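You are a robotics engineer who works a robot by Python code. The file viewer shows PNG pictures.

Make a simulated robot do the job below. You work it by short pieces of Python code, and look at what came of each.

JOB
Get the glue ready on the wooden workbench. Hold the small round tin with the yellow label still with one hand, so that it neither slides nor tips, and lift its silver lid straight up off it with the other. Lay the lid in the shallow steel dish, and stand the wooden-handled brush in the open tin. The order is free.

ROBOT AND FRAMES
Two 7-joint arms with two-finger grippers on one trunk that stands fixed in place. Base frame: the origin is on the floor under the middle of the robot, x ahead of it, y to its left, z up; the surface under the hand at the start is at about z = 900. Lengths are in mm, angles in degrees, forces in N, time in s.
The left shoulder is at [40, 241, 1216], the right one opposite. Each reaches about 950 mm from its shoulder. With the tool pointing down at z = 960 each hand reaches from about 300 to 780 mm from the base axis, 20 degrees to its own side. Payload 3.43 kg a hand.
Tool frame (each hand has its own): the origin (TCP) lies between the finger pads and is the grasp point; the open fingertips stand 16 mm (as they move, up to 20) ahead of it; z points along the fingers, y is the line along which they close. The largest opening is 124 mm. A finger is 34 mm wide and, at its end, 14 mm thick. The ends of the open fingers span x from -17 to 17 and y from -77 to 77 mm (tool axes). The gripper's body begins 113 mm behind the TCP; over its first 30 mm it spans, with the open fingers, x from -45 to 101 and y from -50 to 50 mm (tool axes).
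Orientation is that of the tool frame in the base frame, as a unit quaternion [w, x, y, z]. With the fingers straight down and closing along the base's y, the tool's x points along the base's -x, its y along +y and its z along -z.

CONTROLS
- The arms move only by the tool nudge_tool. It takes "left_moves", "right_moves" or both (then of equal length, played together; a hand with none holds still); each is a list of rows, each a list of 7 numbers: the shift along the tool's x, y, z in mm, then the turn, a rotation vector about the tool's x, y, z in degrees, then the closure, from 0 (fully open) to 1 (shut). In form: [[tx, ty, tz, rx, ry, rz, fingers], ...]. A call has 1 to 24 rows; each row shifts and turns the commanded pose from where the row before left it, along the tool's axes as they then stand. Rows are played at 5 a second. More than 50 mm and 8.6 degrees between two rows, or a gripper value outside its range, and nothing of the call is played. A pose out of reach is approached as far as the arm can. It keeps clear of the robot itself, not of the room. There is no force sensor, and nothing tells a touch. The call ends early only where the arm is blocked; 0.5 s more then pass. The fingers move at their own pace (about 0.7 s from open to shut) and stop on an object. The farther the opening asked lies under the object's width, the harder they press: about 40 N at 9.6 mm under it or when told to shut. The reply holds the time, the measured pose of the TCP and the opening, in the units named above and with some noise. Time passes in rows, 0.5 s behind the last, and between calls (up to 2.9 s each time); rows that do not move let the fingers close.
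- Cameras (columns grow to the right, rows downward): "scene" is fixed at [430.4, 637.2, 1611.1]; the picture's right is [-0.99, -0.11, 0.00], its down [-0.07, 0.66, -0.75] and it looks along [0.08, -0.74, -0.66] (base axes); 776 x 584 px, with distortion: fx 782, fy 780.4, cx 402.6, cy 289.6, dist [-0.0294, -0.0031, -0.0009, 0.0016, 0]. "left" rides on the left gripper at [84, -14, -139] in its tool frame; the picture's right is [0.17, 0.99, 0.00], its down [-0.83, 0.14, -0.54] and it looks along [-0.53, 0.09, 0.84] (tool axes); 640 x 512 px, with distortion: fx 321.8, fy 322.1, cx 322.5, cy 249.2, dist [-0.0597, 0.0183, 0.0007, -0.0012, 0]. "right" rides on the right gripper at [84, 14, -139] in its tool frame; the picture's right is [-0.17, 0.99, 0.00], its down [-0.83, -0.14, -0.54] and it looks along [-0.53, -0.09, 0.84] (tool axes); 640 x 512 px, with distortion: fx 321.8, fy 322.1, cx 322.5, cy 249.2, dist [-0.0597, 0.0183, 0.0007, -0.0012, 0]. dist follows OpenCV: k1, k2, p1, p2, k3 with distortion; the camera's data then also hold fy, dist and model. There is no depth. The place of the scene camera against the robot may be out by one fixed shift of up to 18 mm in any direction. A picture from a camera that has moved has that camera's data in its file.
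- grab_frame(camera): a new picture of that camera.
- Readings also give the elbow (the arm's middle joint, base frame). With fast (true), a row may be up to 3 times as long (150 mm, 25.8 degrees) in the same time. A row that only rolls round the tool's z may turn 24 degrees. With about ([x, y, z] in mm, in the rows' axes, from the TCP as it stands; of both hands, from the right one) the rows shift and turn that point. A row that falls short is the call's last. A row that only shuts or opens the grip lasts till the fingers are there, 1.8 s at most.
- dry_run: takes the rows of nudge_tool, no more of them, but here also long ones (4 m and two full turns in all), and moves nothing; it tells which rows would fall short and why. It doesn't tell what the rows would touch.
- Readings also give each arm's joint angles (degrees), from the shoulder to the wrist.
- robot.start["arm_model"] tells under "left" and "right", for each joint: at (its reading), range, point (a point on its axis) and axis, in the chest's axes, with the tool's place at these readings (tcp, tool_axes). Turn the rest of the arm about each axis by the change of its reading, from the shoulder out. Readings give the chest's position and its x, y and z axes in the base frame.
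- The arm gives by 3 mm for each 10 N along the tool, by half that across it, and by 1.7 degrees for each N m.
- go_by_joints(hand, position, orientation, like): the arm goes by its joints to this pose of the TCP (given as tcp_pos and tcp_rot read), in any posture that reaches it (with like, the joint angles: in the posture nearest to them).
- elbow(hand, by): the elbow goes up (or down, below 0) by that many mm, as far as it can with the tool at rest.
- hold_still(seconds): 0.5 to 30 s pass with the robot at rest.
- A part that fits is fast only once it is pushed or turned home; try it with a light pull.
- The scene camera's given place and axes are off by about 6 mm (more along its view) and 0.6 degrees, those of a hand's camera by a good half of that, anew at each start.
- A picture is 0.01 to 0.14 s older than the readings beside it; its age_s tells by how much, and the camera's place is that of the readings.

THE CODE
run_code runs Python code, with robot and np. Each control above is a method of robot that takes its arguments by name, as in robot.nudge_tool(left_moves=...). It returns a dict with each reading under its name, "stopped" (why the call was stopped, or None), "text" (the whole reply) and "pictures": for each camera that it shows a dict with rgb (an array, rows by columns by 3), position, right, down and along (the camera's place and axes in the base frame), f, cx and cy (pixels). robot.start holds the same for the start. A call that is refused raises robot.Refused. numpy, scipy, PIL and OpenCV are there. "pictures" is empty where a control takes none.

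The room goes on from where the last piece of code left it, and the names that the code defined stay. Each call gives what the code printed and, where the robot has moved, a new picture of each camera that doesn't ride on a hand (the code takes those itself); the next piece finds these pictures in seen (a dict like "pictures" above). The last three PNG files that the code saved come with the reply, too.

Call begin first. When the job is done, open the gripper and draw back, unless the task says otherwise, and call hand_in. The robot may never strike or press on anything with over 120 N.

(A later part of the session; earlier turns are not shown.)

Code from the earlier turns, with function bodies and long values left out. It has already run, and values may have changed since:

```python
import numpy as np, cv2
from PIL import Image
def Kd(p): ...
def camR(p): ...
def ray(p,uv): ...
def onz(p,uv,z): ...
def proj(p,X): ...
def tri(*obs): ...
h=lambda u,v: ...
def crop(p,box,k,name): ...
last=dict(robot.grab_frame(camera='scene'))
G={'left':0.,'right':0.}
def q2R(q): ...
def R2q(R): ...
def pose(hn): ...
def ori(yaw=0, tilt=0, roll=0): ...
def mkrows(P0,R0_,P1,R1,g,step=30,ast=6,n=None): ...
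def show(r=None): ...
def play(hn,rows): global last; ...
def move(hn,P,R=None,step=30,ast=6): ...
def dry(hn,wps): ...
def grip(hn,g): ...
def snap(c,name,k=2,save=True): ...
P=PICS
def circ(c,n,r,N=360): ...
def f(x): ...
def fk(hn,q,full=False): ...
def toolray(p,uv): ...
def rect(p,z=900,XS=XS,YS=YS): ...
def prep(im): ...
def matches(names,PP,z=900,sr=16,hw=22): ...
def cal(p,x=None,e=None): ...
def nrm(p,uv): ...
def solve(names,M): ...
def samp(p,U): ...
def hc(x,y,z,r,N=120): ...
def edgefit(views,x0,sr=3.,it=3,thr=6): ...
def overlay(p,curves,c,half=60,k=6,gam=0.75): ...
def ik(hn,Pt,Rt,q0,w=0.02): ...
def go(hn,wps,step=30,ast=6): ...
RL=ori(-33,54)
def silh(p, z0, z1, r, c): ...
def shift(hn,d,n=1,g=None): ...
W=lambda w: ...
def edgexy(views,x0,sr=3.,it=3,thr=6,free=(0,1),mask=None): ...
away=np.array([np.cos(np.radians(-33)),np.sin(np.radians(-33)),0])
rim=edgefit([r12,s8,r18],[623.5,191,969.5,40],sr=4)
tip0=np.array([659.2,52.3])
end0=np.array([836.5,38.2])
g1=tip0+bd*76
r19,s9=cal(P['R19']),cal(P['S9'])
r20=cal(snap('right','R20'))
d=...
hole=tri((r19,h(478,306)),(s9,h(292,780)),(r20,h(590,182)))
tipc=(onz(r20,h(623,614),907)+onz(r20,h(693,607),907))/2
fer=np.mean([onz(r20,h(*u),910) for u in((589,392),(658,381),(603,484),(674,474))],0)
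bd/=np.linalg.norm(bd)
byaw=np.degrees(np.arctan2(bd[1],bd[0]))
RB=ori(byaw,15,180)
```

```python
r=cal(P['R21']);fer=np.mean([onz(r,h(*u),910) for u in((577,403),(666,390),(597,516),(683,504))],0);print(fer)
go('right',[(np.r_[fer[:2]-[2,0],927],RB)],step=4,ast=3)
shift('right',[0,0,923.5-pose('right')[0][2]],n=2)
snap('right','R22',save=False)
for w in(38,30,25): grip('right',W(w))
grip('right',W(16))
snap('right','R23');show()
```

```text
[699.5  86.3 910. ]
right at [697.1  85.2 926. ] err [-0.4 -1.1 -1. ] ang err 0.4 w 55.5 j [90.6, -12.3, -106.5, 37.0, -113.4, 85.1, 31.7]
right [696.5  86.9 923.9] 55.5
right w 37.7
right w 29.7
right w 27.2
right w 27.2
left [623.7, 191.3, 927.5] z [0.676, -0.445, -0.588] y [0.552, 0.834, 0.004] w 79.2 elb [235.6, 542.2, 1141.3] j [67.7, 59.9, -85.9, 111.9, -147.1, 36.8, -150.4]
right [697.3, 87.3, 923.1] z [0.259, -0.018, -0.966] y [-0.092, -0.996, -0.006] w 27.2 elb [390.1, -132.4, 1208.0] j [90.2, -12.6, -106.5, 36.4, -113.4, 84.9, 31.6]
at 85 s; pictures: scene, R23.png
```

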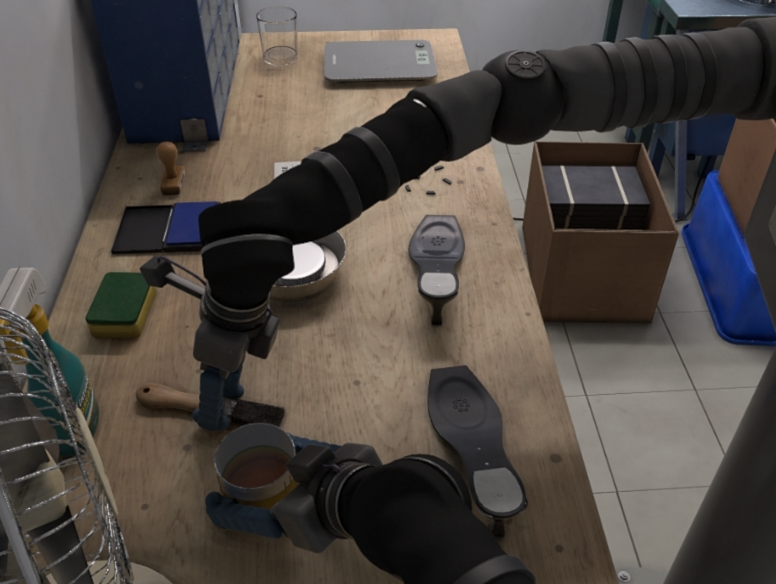

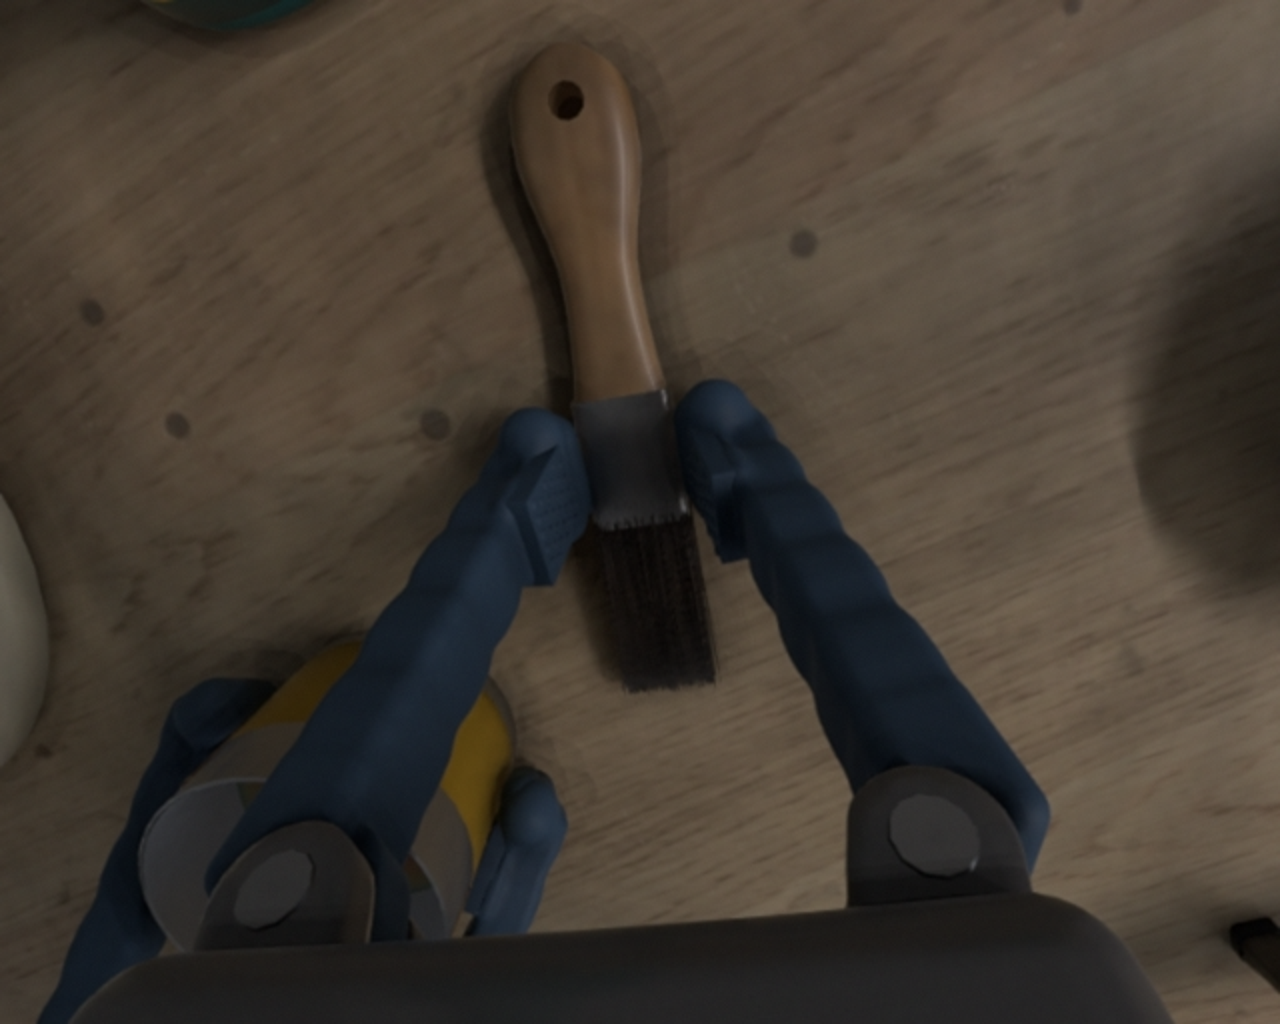

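```python
z0=pose('right')[0][2]
shift('right',[0,0,10],n=3)
go('right',[([685,40,z0+10],RB),([600,10,z0+10],RB)],step=12,ast=3)
snap('right','R24',save=False)
shift('right',[0,0,z0+0.5-pose('right')[0][2]],n=4)
snap('right','R25');snap('left','L14');show()
```

```text
right [696.9  85.4 932.7] 27.2
right at [600.8  11.7 933.8] err [0.8 1.7 0.7] ang err 0.5 w 27.2 j [97.6, 10.0, -107.9, 83.2, -120.0, 85.3, 55.6]
right [602.   10.2 924.9] 27.2
left [623.7, 191.4, 927.5] z [0.676, -0.445, -0.588] y [0.552, 0.834, 0.004] w 79.2 elb [235.6, 542.2, 1141.3] j [67.7, 59.9, -85.9, 111.9, -147.1, 36.8, -150.4]
right [602.0, 10.2, 924.9] z [0.249, -0.025, -0.968] y [-0.091, -0.996, 0.003] w 27.2 elb [401.5, -276.1, 1245.9] j [96.8, 10.0, -108.2, 82.9, -120.4, 84.6, 55.8]
at 90 s; pictures: scene, R25.png, L14.png
```

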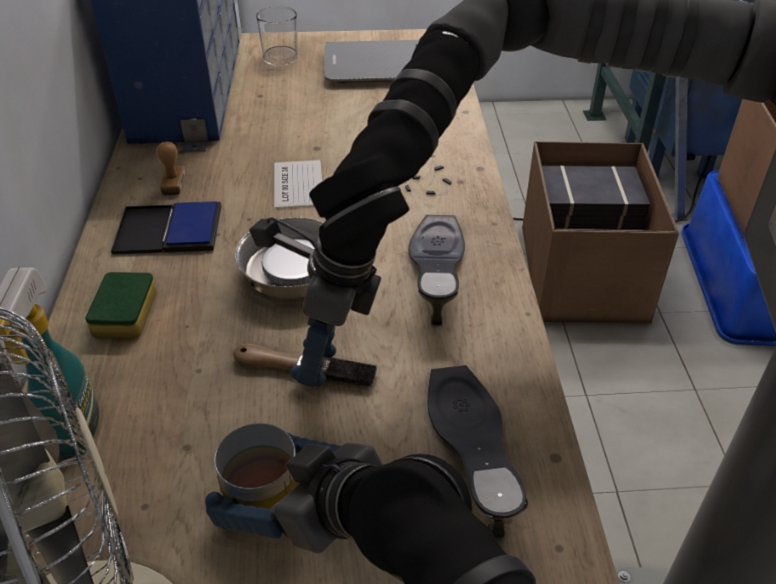

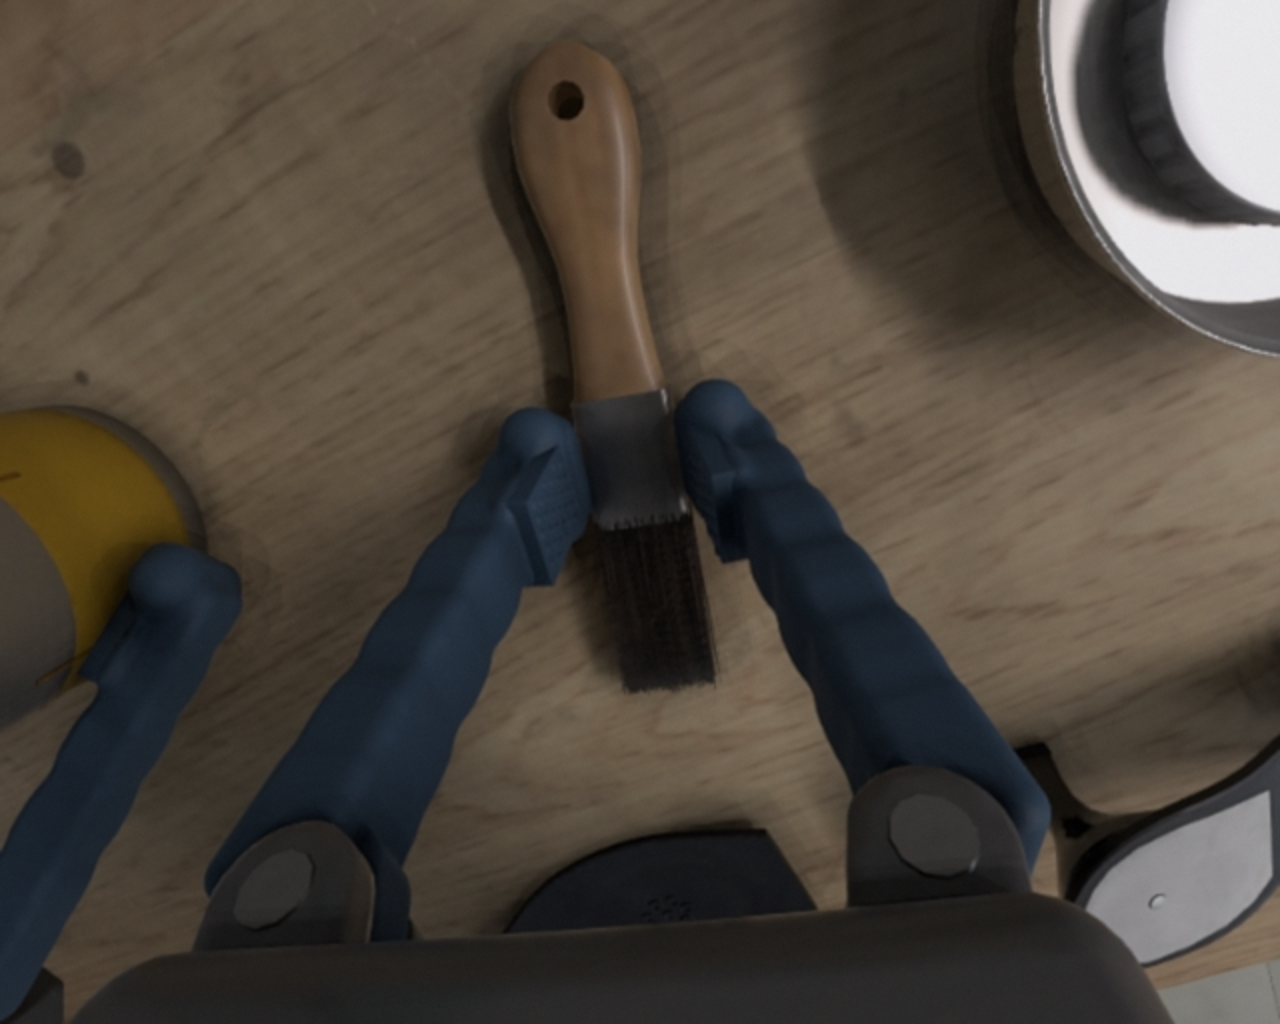

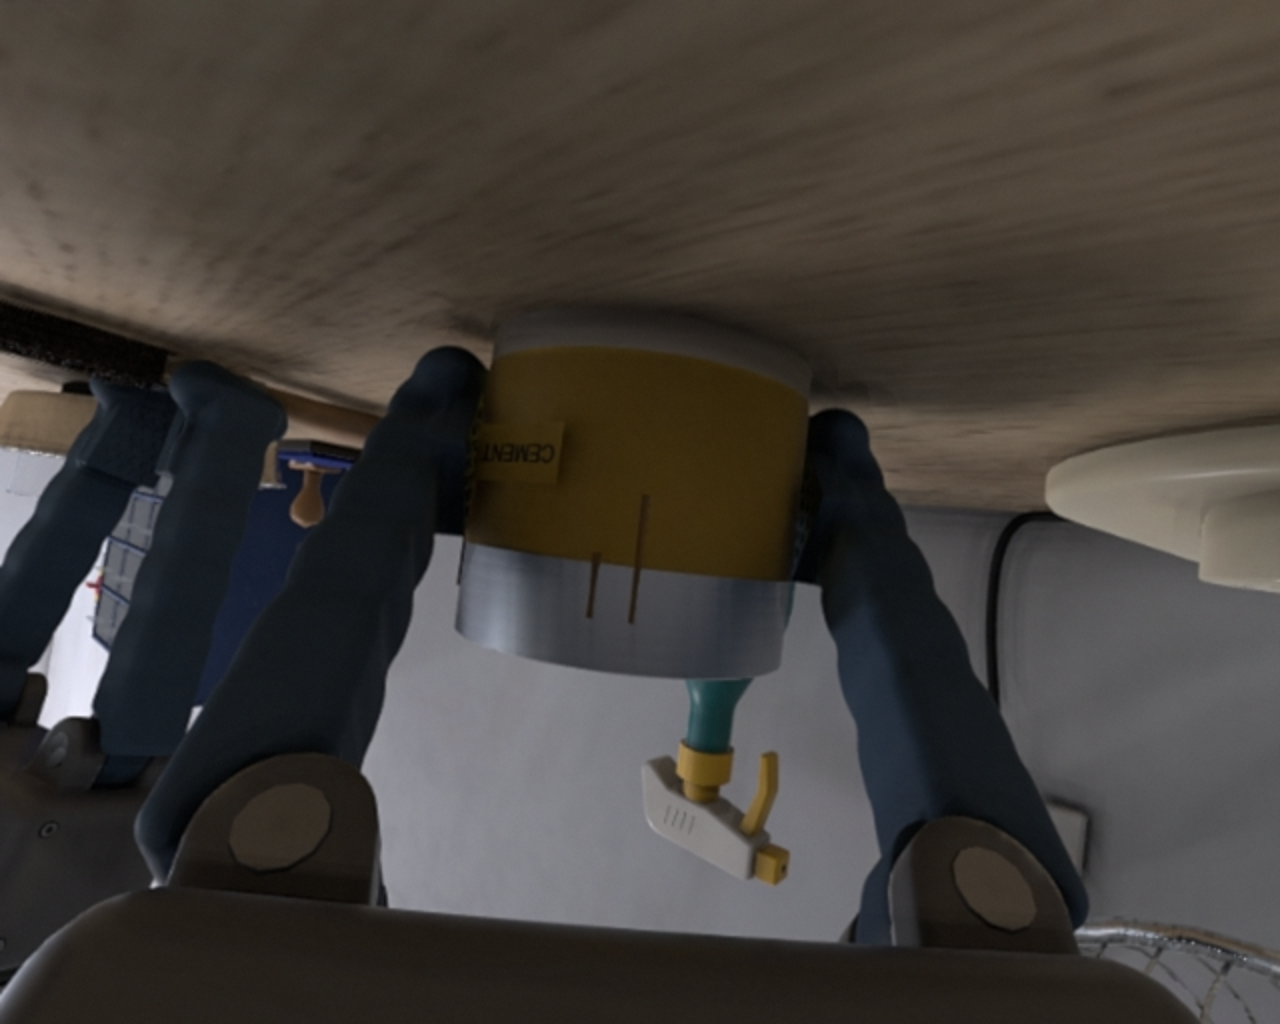

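```python
shift('right',[0,0,-1.7],n=2)
grip('right',W(27));grip('right',W(34));grip('right',W(56))
shift('right',[0,0,25],n=3)
T=pose('right')[0]
RV=ori(byaw,0,180)
go('right',[(np.r_[T[:2]+bd*43,944],RV)],step=10,ast=3)
r=cal(snap('right','R26'));s11=cal(snap('scene','S11'))
```

```text
right [601.8  11.3 924.7] 27.2
right w 27.2
right w 34.1
right w 56.1
right [600.7  11.8 951.6] 56.1
right at [644.1   5.2 941. ] err [ 0.6 -2.7 -3. ] ang err 0.1 w 56.1 j [94.8, 1.9, -106.9, 53.2, -104.8, 95.5, 25.7]
at 95 s; pictures: scene, R26.png, S11.png
```

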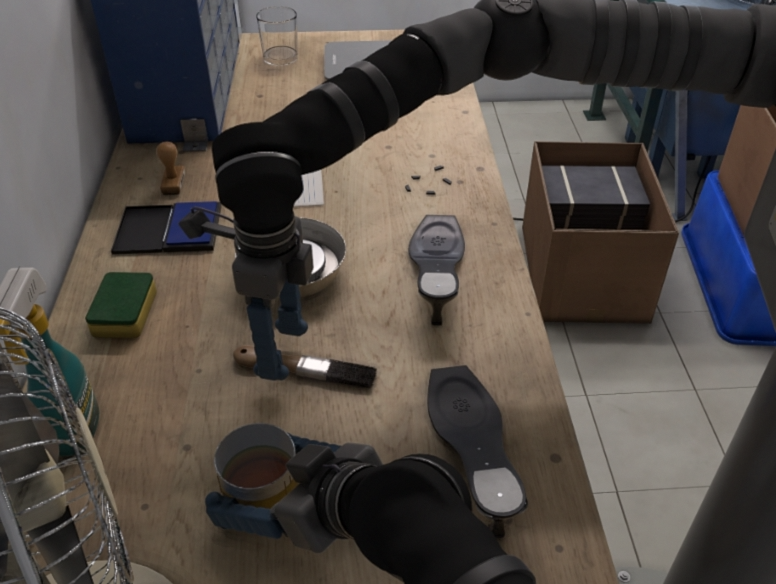

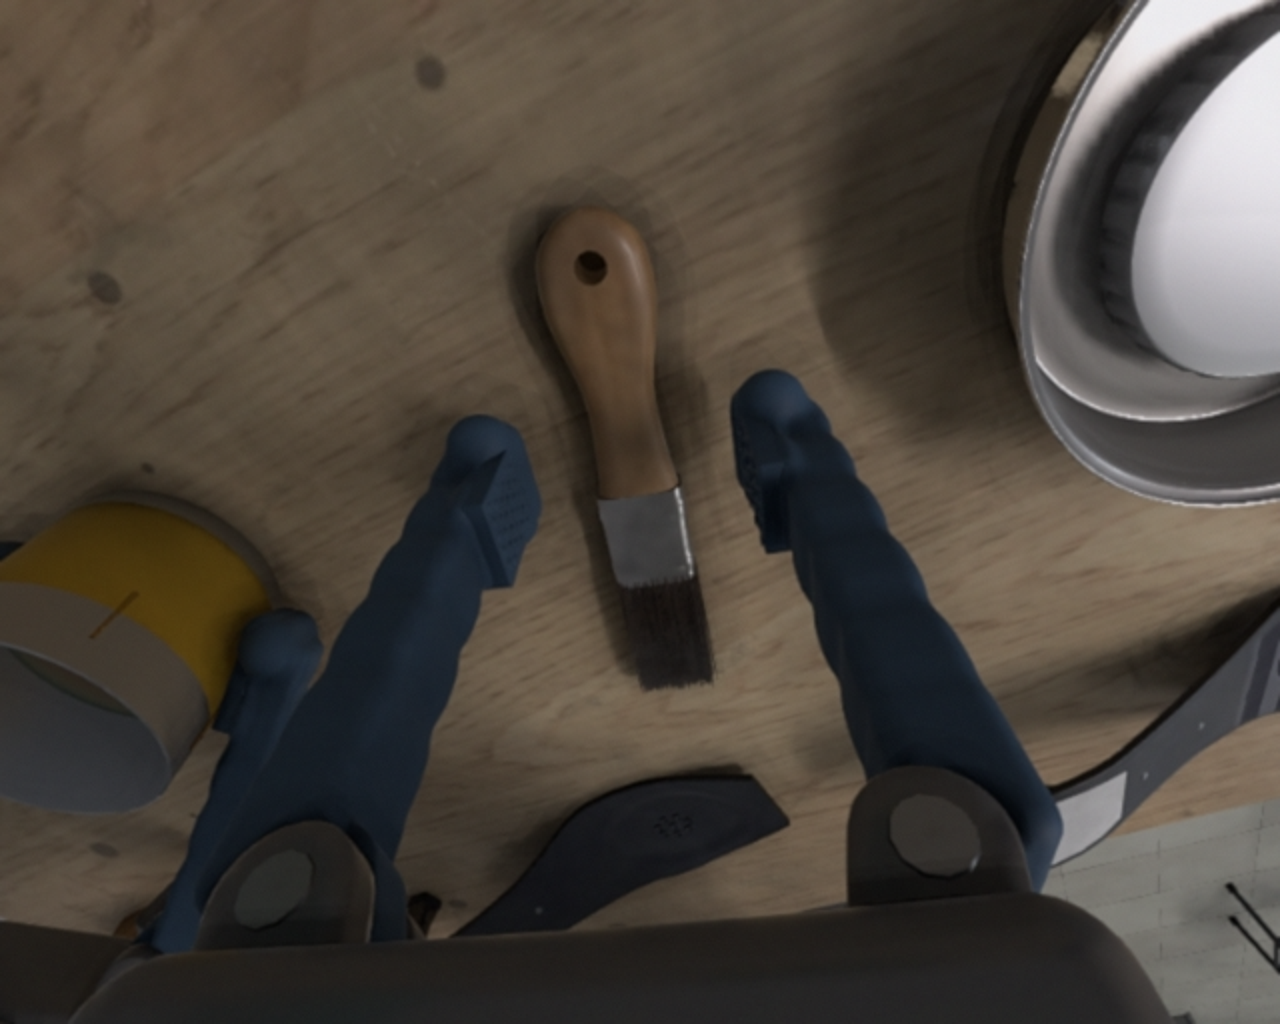

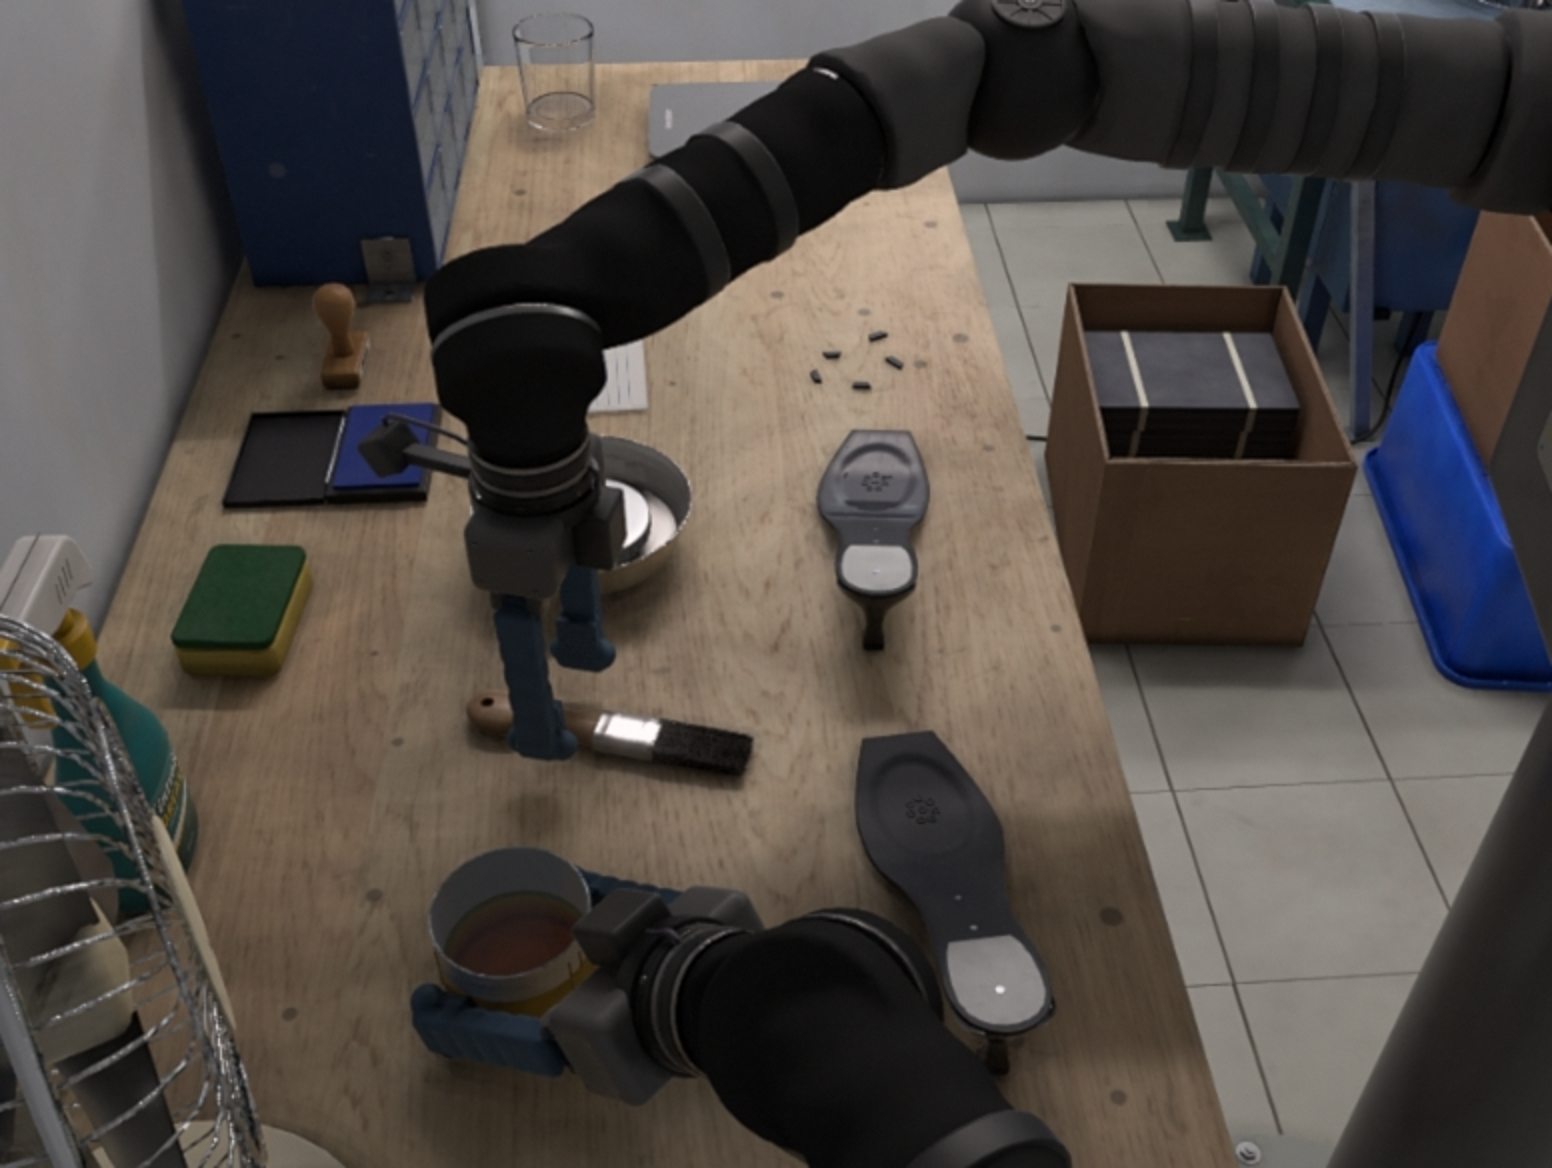

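```python
r=cal(P['R26'])
hole=tri((r,h(591,267)),(s11,h(487,702)));print(hole)
tipc=(onz(r,h(641,689),907)+onz(r,h(713,681),907))/2
f2=(onz(r,h(599,500),910)+onz(r,h(680,486),910))/2
bd=hole[0][:2]-tipc[:2];bd/=np.linalg.norm(bd);byaw=np.degrees(np.arctan2(bd[1],bd[0]));print(tipc,f2,byaw,(f2[:2]-tipc[:2])@bd)
g2=f2[:2]+bd*25;RV=ori(byaw,0,180);print(g2)
go('right',[(np.r_[g2,927],RV)],step=4,ast=3)
for i in range(3):
    z=pose('right')[0][2]
    if z<922.5:break
    shift('right',[0,0,-min(2,z-921.8)],n=1)
    if z-pose('right')[0][2]<0.6: shift('right',[0,0,1.5]);break
snap('right','R27',save=False)
for w in(36,28,22): grip('right',W(w))
grip('right',W(11))
snap('right','R28');snap('left','L15');show()
```

```text
(array([693.6,   2.1, 913.3]), array([0.7, 0.7]))
[527.5  17.7 907. ] [621.5   8.2 910. ] -5.3695349863791355 94.48493868835406
[646.4   5.9]
right at [645.6   8.4 926.2] err [-0.8  2.5 -0.8] ang err 0.2 w 56.1 j [93.4, 1.0, -107.1, 51.5, -105.0, 94.5, 25.5]
right [647.    7.9 924.4] 56.1
right [647.4   9.1 922.4] 56.1
right w 36.0
right w 28.1
right w 22.5
right w 22.5
left [623.7, 191.5, 927.5] z [0.676, -0.445, -0.588] y [0.552, 0.834, 0.004] w 79.2 elb [235.6, 542.2, 1141.3] j [67.7, 59.9, -85.9, 111.9, -147.1, 36.8, -150.4]
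right [648.0, 8.3, 922.7] z [0.0, -0.0, -1.0] y [-0.092, -0.996, 0.0] w 22.5 elb [406.3, -216.1, 1225.7] j [93.0, 0.7, -107.2, 50.5, -104.9, 94.4, 24.9]
at 100 s; pictures: scene, R28.png, L15.png
```

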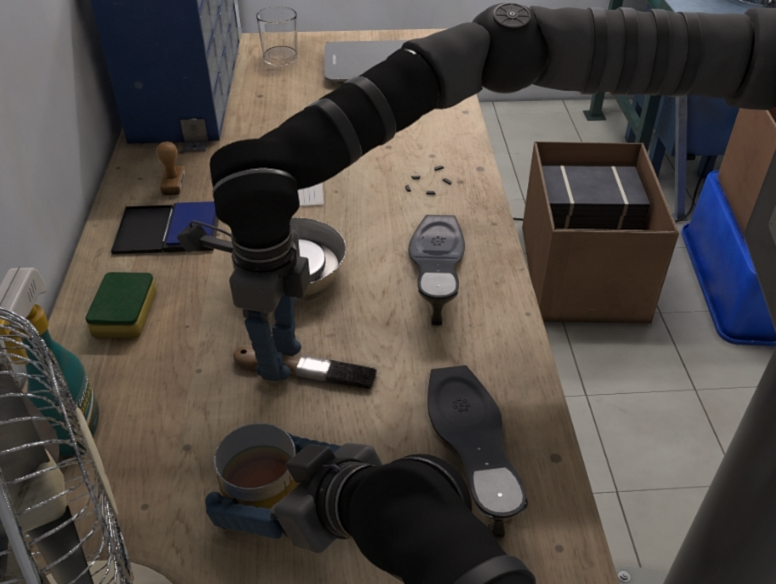

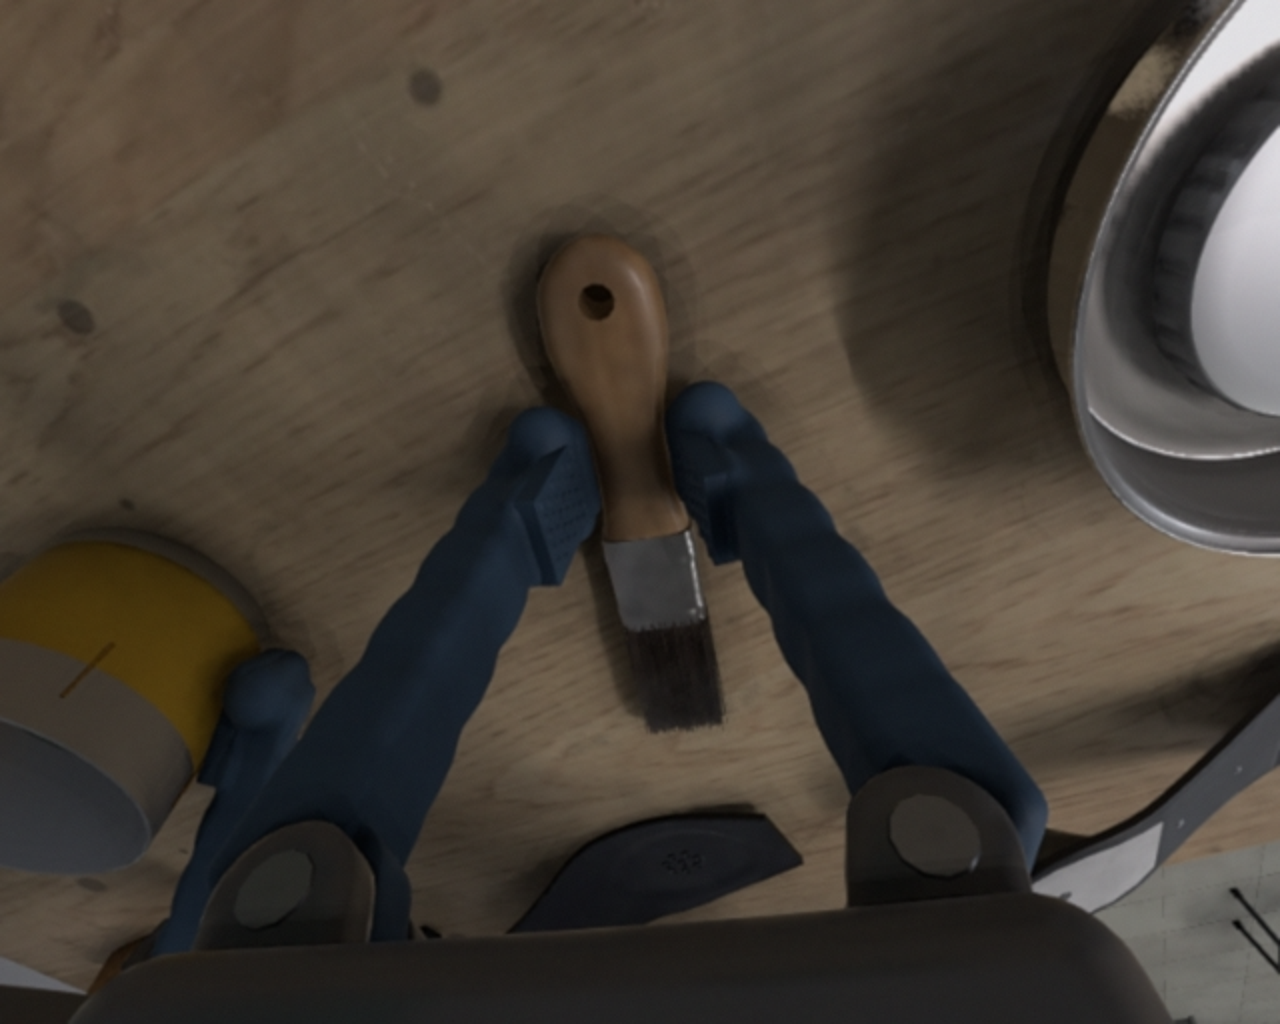

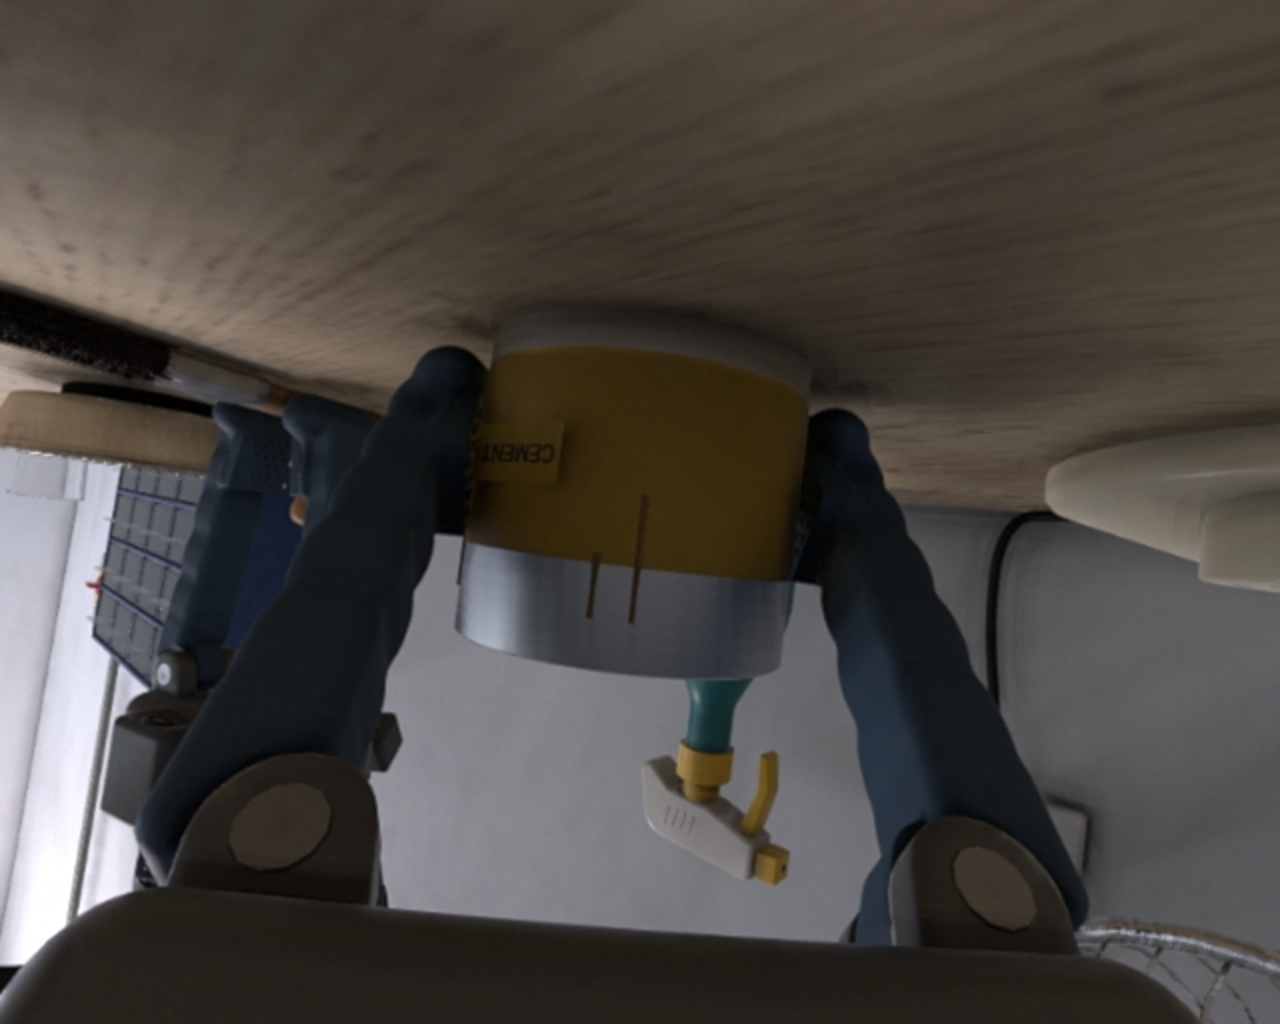

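```python
r=cal(P['R28']);T,R=r['tcp']
tipc=(onz(r,h(647,731),906.5)+onz(r,h(723,723),906.5))/2;TIP=R.T@(tipc-T);print('tip in tool',TIP,'hole',R.T@(onz(r,h(597,301),913.5)-T))
shift('right',[0,0,15],n=3);shift('right',[0,0,60],n=5)
snap('right','R29',save=False)
print('slip',np.abs(P['R29']['rgb'][130:360,290:340].astype(float)-P['R28']['rgb'][130:360,290:340]).mean(),last['right_gripper_width'])
shift('left',[0,0,1.0])
for w in(78,84,95,112): grip('left',W(w))
TLn=pose('left')[0]
go('left',[(TLn-40*RL[:,2]+[0,0,4],RL),(TLn-115*RL[:,2]+[0,0,10],RL)],step=10)
snap('left','L16');snap('right','R29');snap('scene','S12')
```

```text
tip in tool [-120.9    1.6   16.2] hole [46.   2.1  9.2]
right [647.5   5.8 937.8] 22.5
right [646.8   5.8 998.8] 22.5
slip 13.56959420289855 22.5
left [623.7 191.5 927.5] 79.2
left w 79.5
left w 84.0
left w 95.1
left w 111.9
left at [ 542.6  242.4 1005.5] err [-1.7  0.7  0.1] ang err 0.1 w 111.9 j [73.4, 77.1, -84.0, 128.9, -137.4, 40.8, -155.8]
at 109 s; pictures: scene, L16.png, R29.png, S12.png
```

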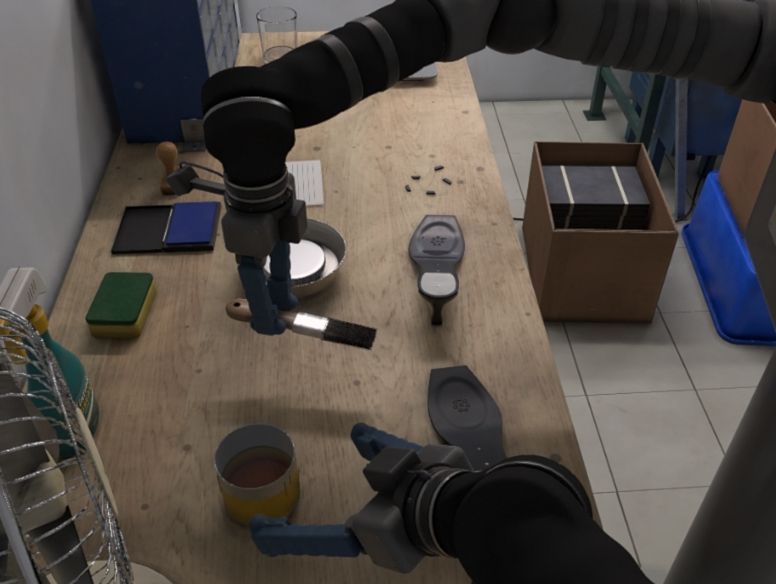

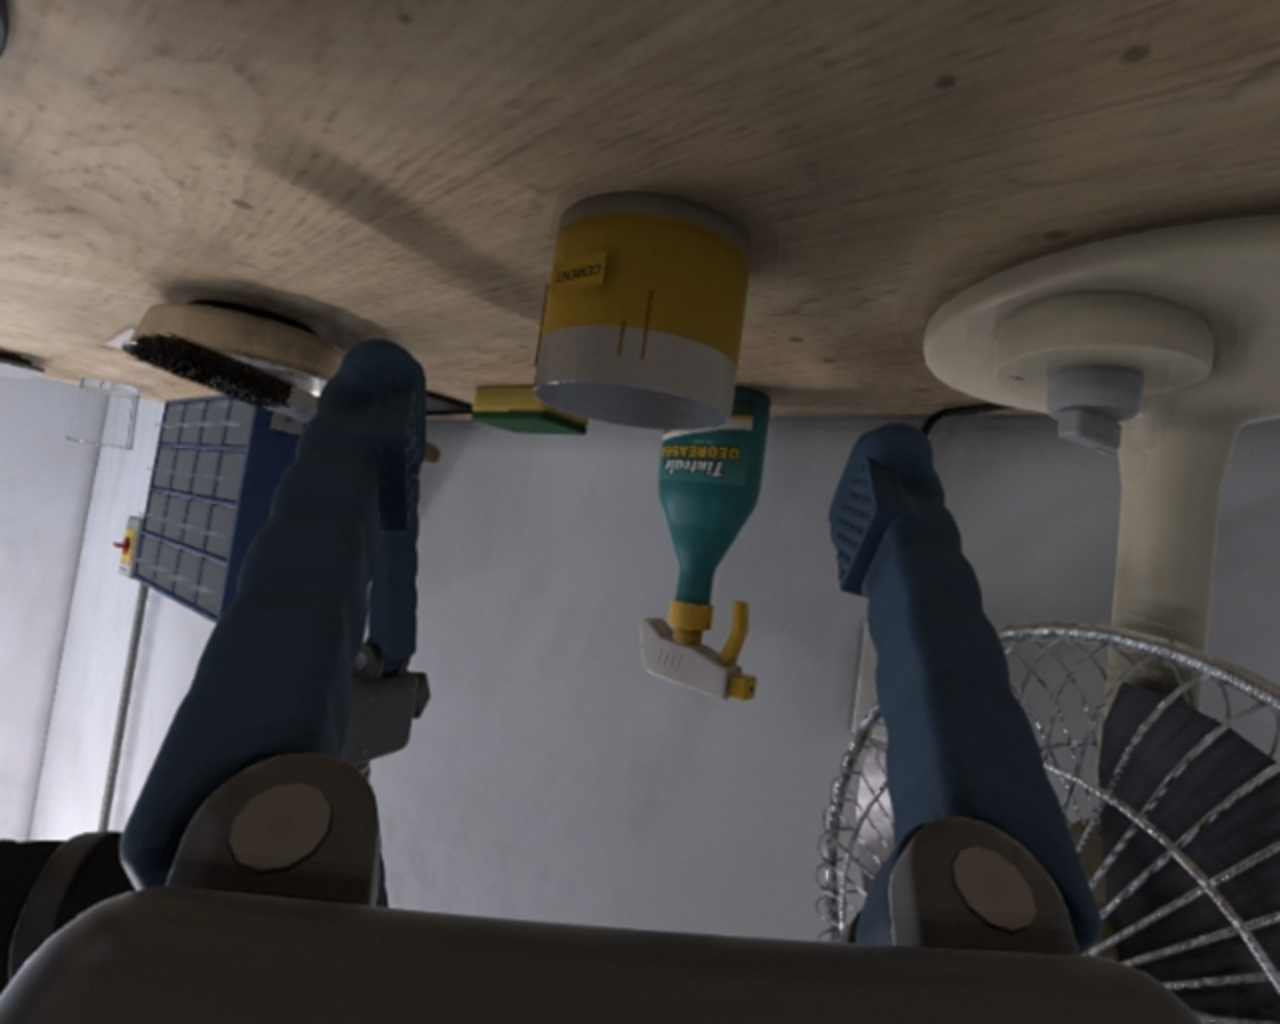

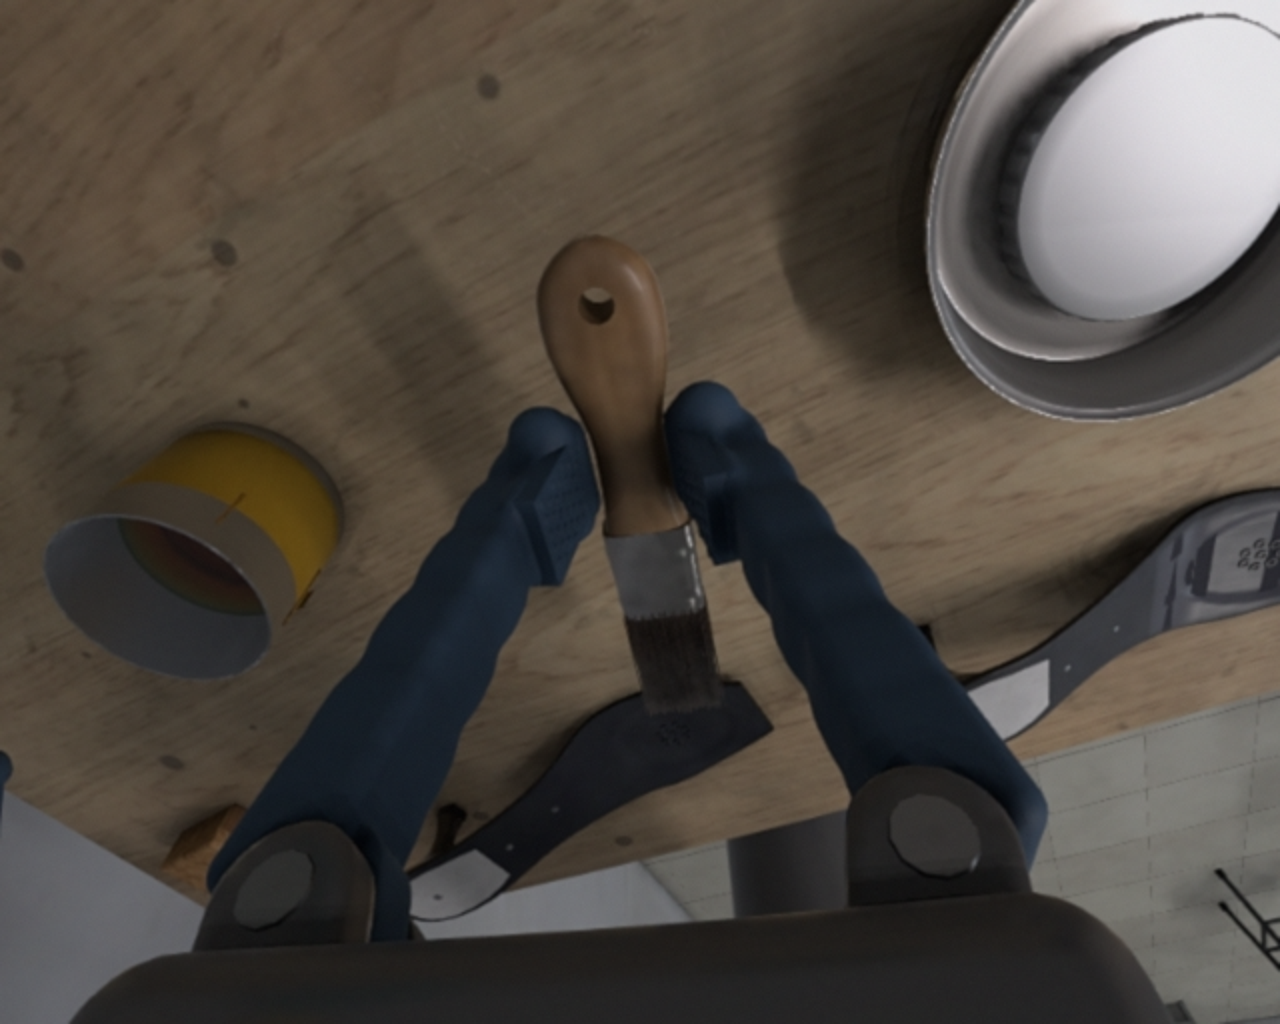

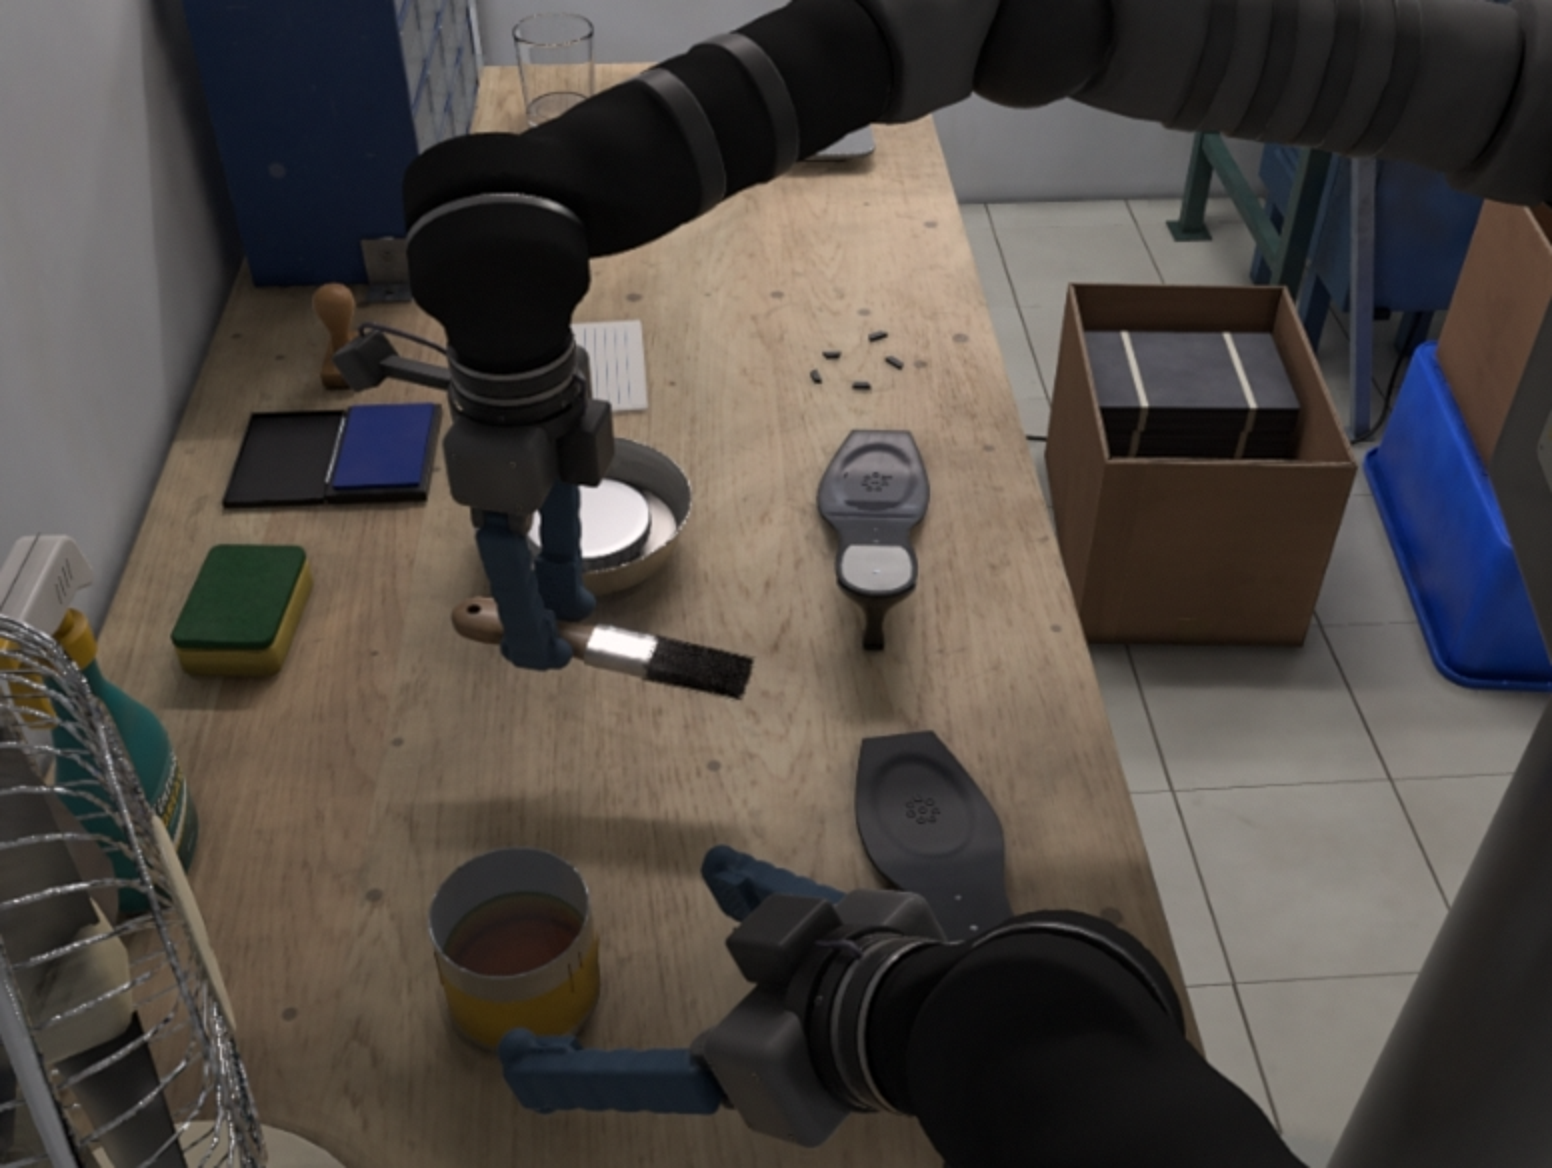

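```python
last.update(robot.hold_still(seconds=2))
snap('right','R30',save=False);snap('scene','S13',save=False);print(last['right_gripper_width'])
a=[cv2.resize(P[n]['rgb'][100:380,240:400],None,fx=3,fy=3,interpolation=cv2.INTER_CUBIC) for n in('R28','R29','R30')]
Image.fromarray((255*(np.hstack(a)/255.)**.65).astype(np.uint8)).save('a.png')
r,s12=cal(P['R29']),cal(P['S12']);T,R=r['tcp']
X,e=tri((r,h(686,711)),(s12,h(747,678)));print('tip',R.T@(X-T),e)
X,e=tri((r,h(597,305)),(s12,h(472,609)));print('hole',R.T@(X-T),e)
rim=edgefit([r,s12,cal(P['L16'])],rim)
```

```text
22.5
tip [-120.2   -0.    25. ] [2.8 2.8]
hole [45.2  1.   7.6] [1.7 1.7]
[624.  192.1 969.6  38.9] n 224 med 0.39
at 111 s; pictures: scene, a.png
```

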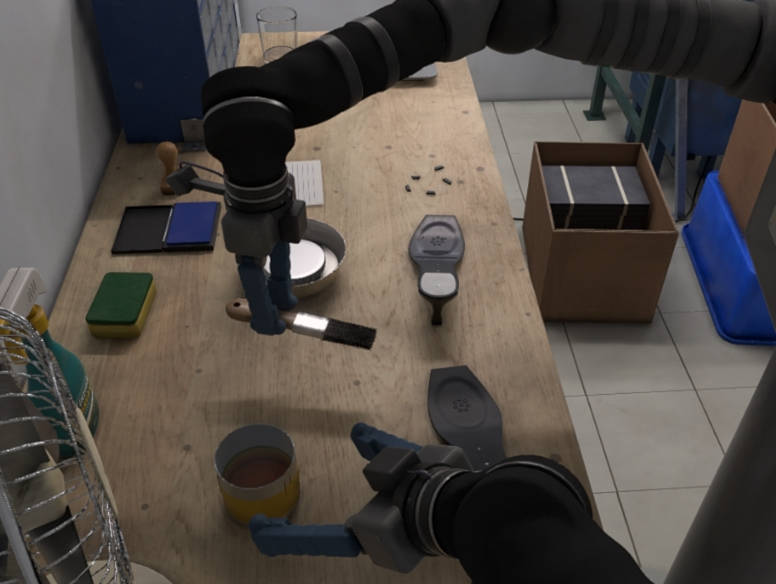

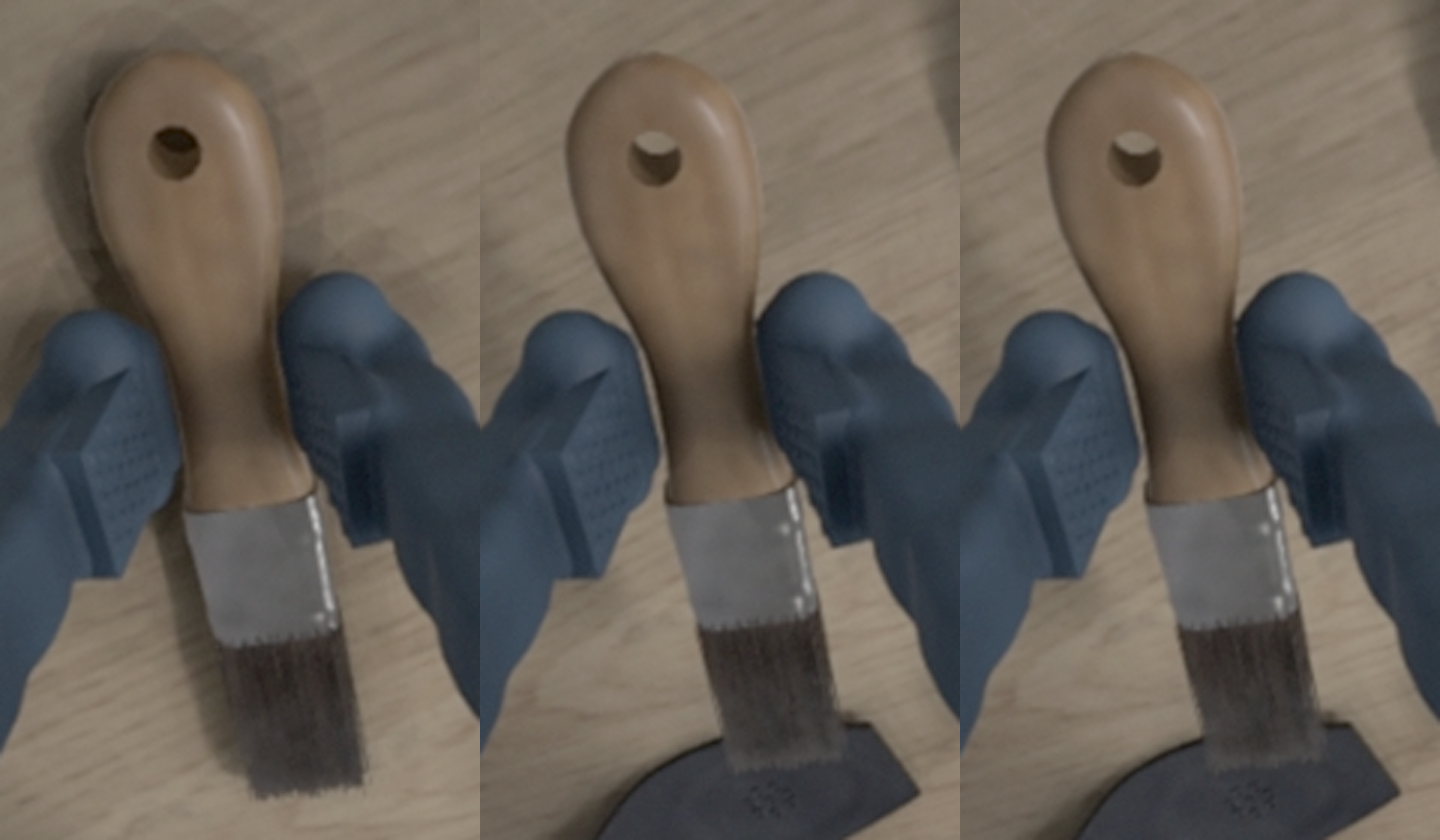

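```python
G['left']=0
go('left',[(pose('left')[0]-45*away+[0,0,10],RL)],step=12)
RF=ori(57,74,180)
go('right',[([615,20,1070],ori(10,20,180)),([595,60,1118],ori(40,55,180))],step=14,ast=4)
go('right',[([590,100,1118],RF)],step=14,ast=4)
snap('left','L17');snap('right','R31');snap('scene','S14');show()
```

```text
left at [ 505.5  266.8 1015.4] err [ 0.3 -0.1 -0.1] ang err 0.4 w 123.8 j [73.2, 85.3, -83.6, 133.8, -131.9, 38.0, -160.0]
right at [ 593.8   62.5 1119. ] err [-1.2  2.5  1. ] ang err 0.2 w 22.5 j [102.5, 29.1, -97.2, 112.9, -142.8, 57.6, 47.5]
right at [ 590.3   97.9 1116.4] err [ 0.3 -2.1 -1.6] ang err 0.3 w 22.5 j [86.7, 33.4, -91.0, 111.4, -155.1, 29.5, 49.8]
left [505.5, 266.8, 1015.2] z [0.676, -0.447, -0.586] y [0.551, 0.835, -0.0] w 123.8 elb [100.4, 603.7, 1201.0] j [73.2, 85.3, -83.6, 133.8, -131.7, 38.0, -160.2]
right [590.3, 97.9, 1116.4] z [0.526, 0.803, -0.279] y [0.837, -0.548, -0.001] w 22.5 elb [366.7, -418.7, 1192.1] j [86.7, 33.4, -91.0, 111.4, -155.1, 29.5, 49.8]
at 118 s; pictures: scene, L17.png, R31.png, S14.png
```

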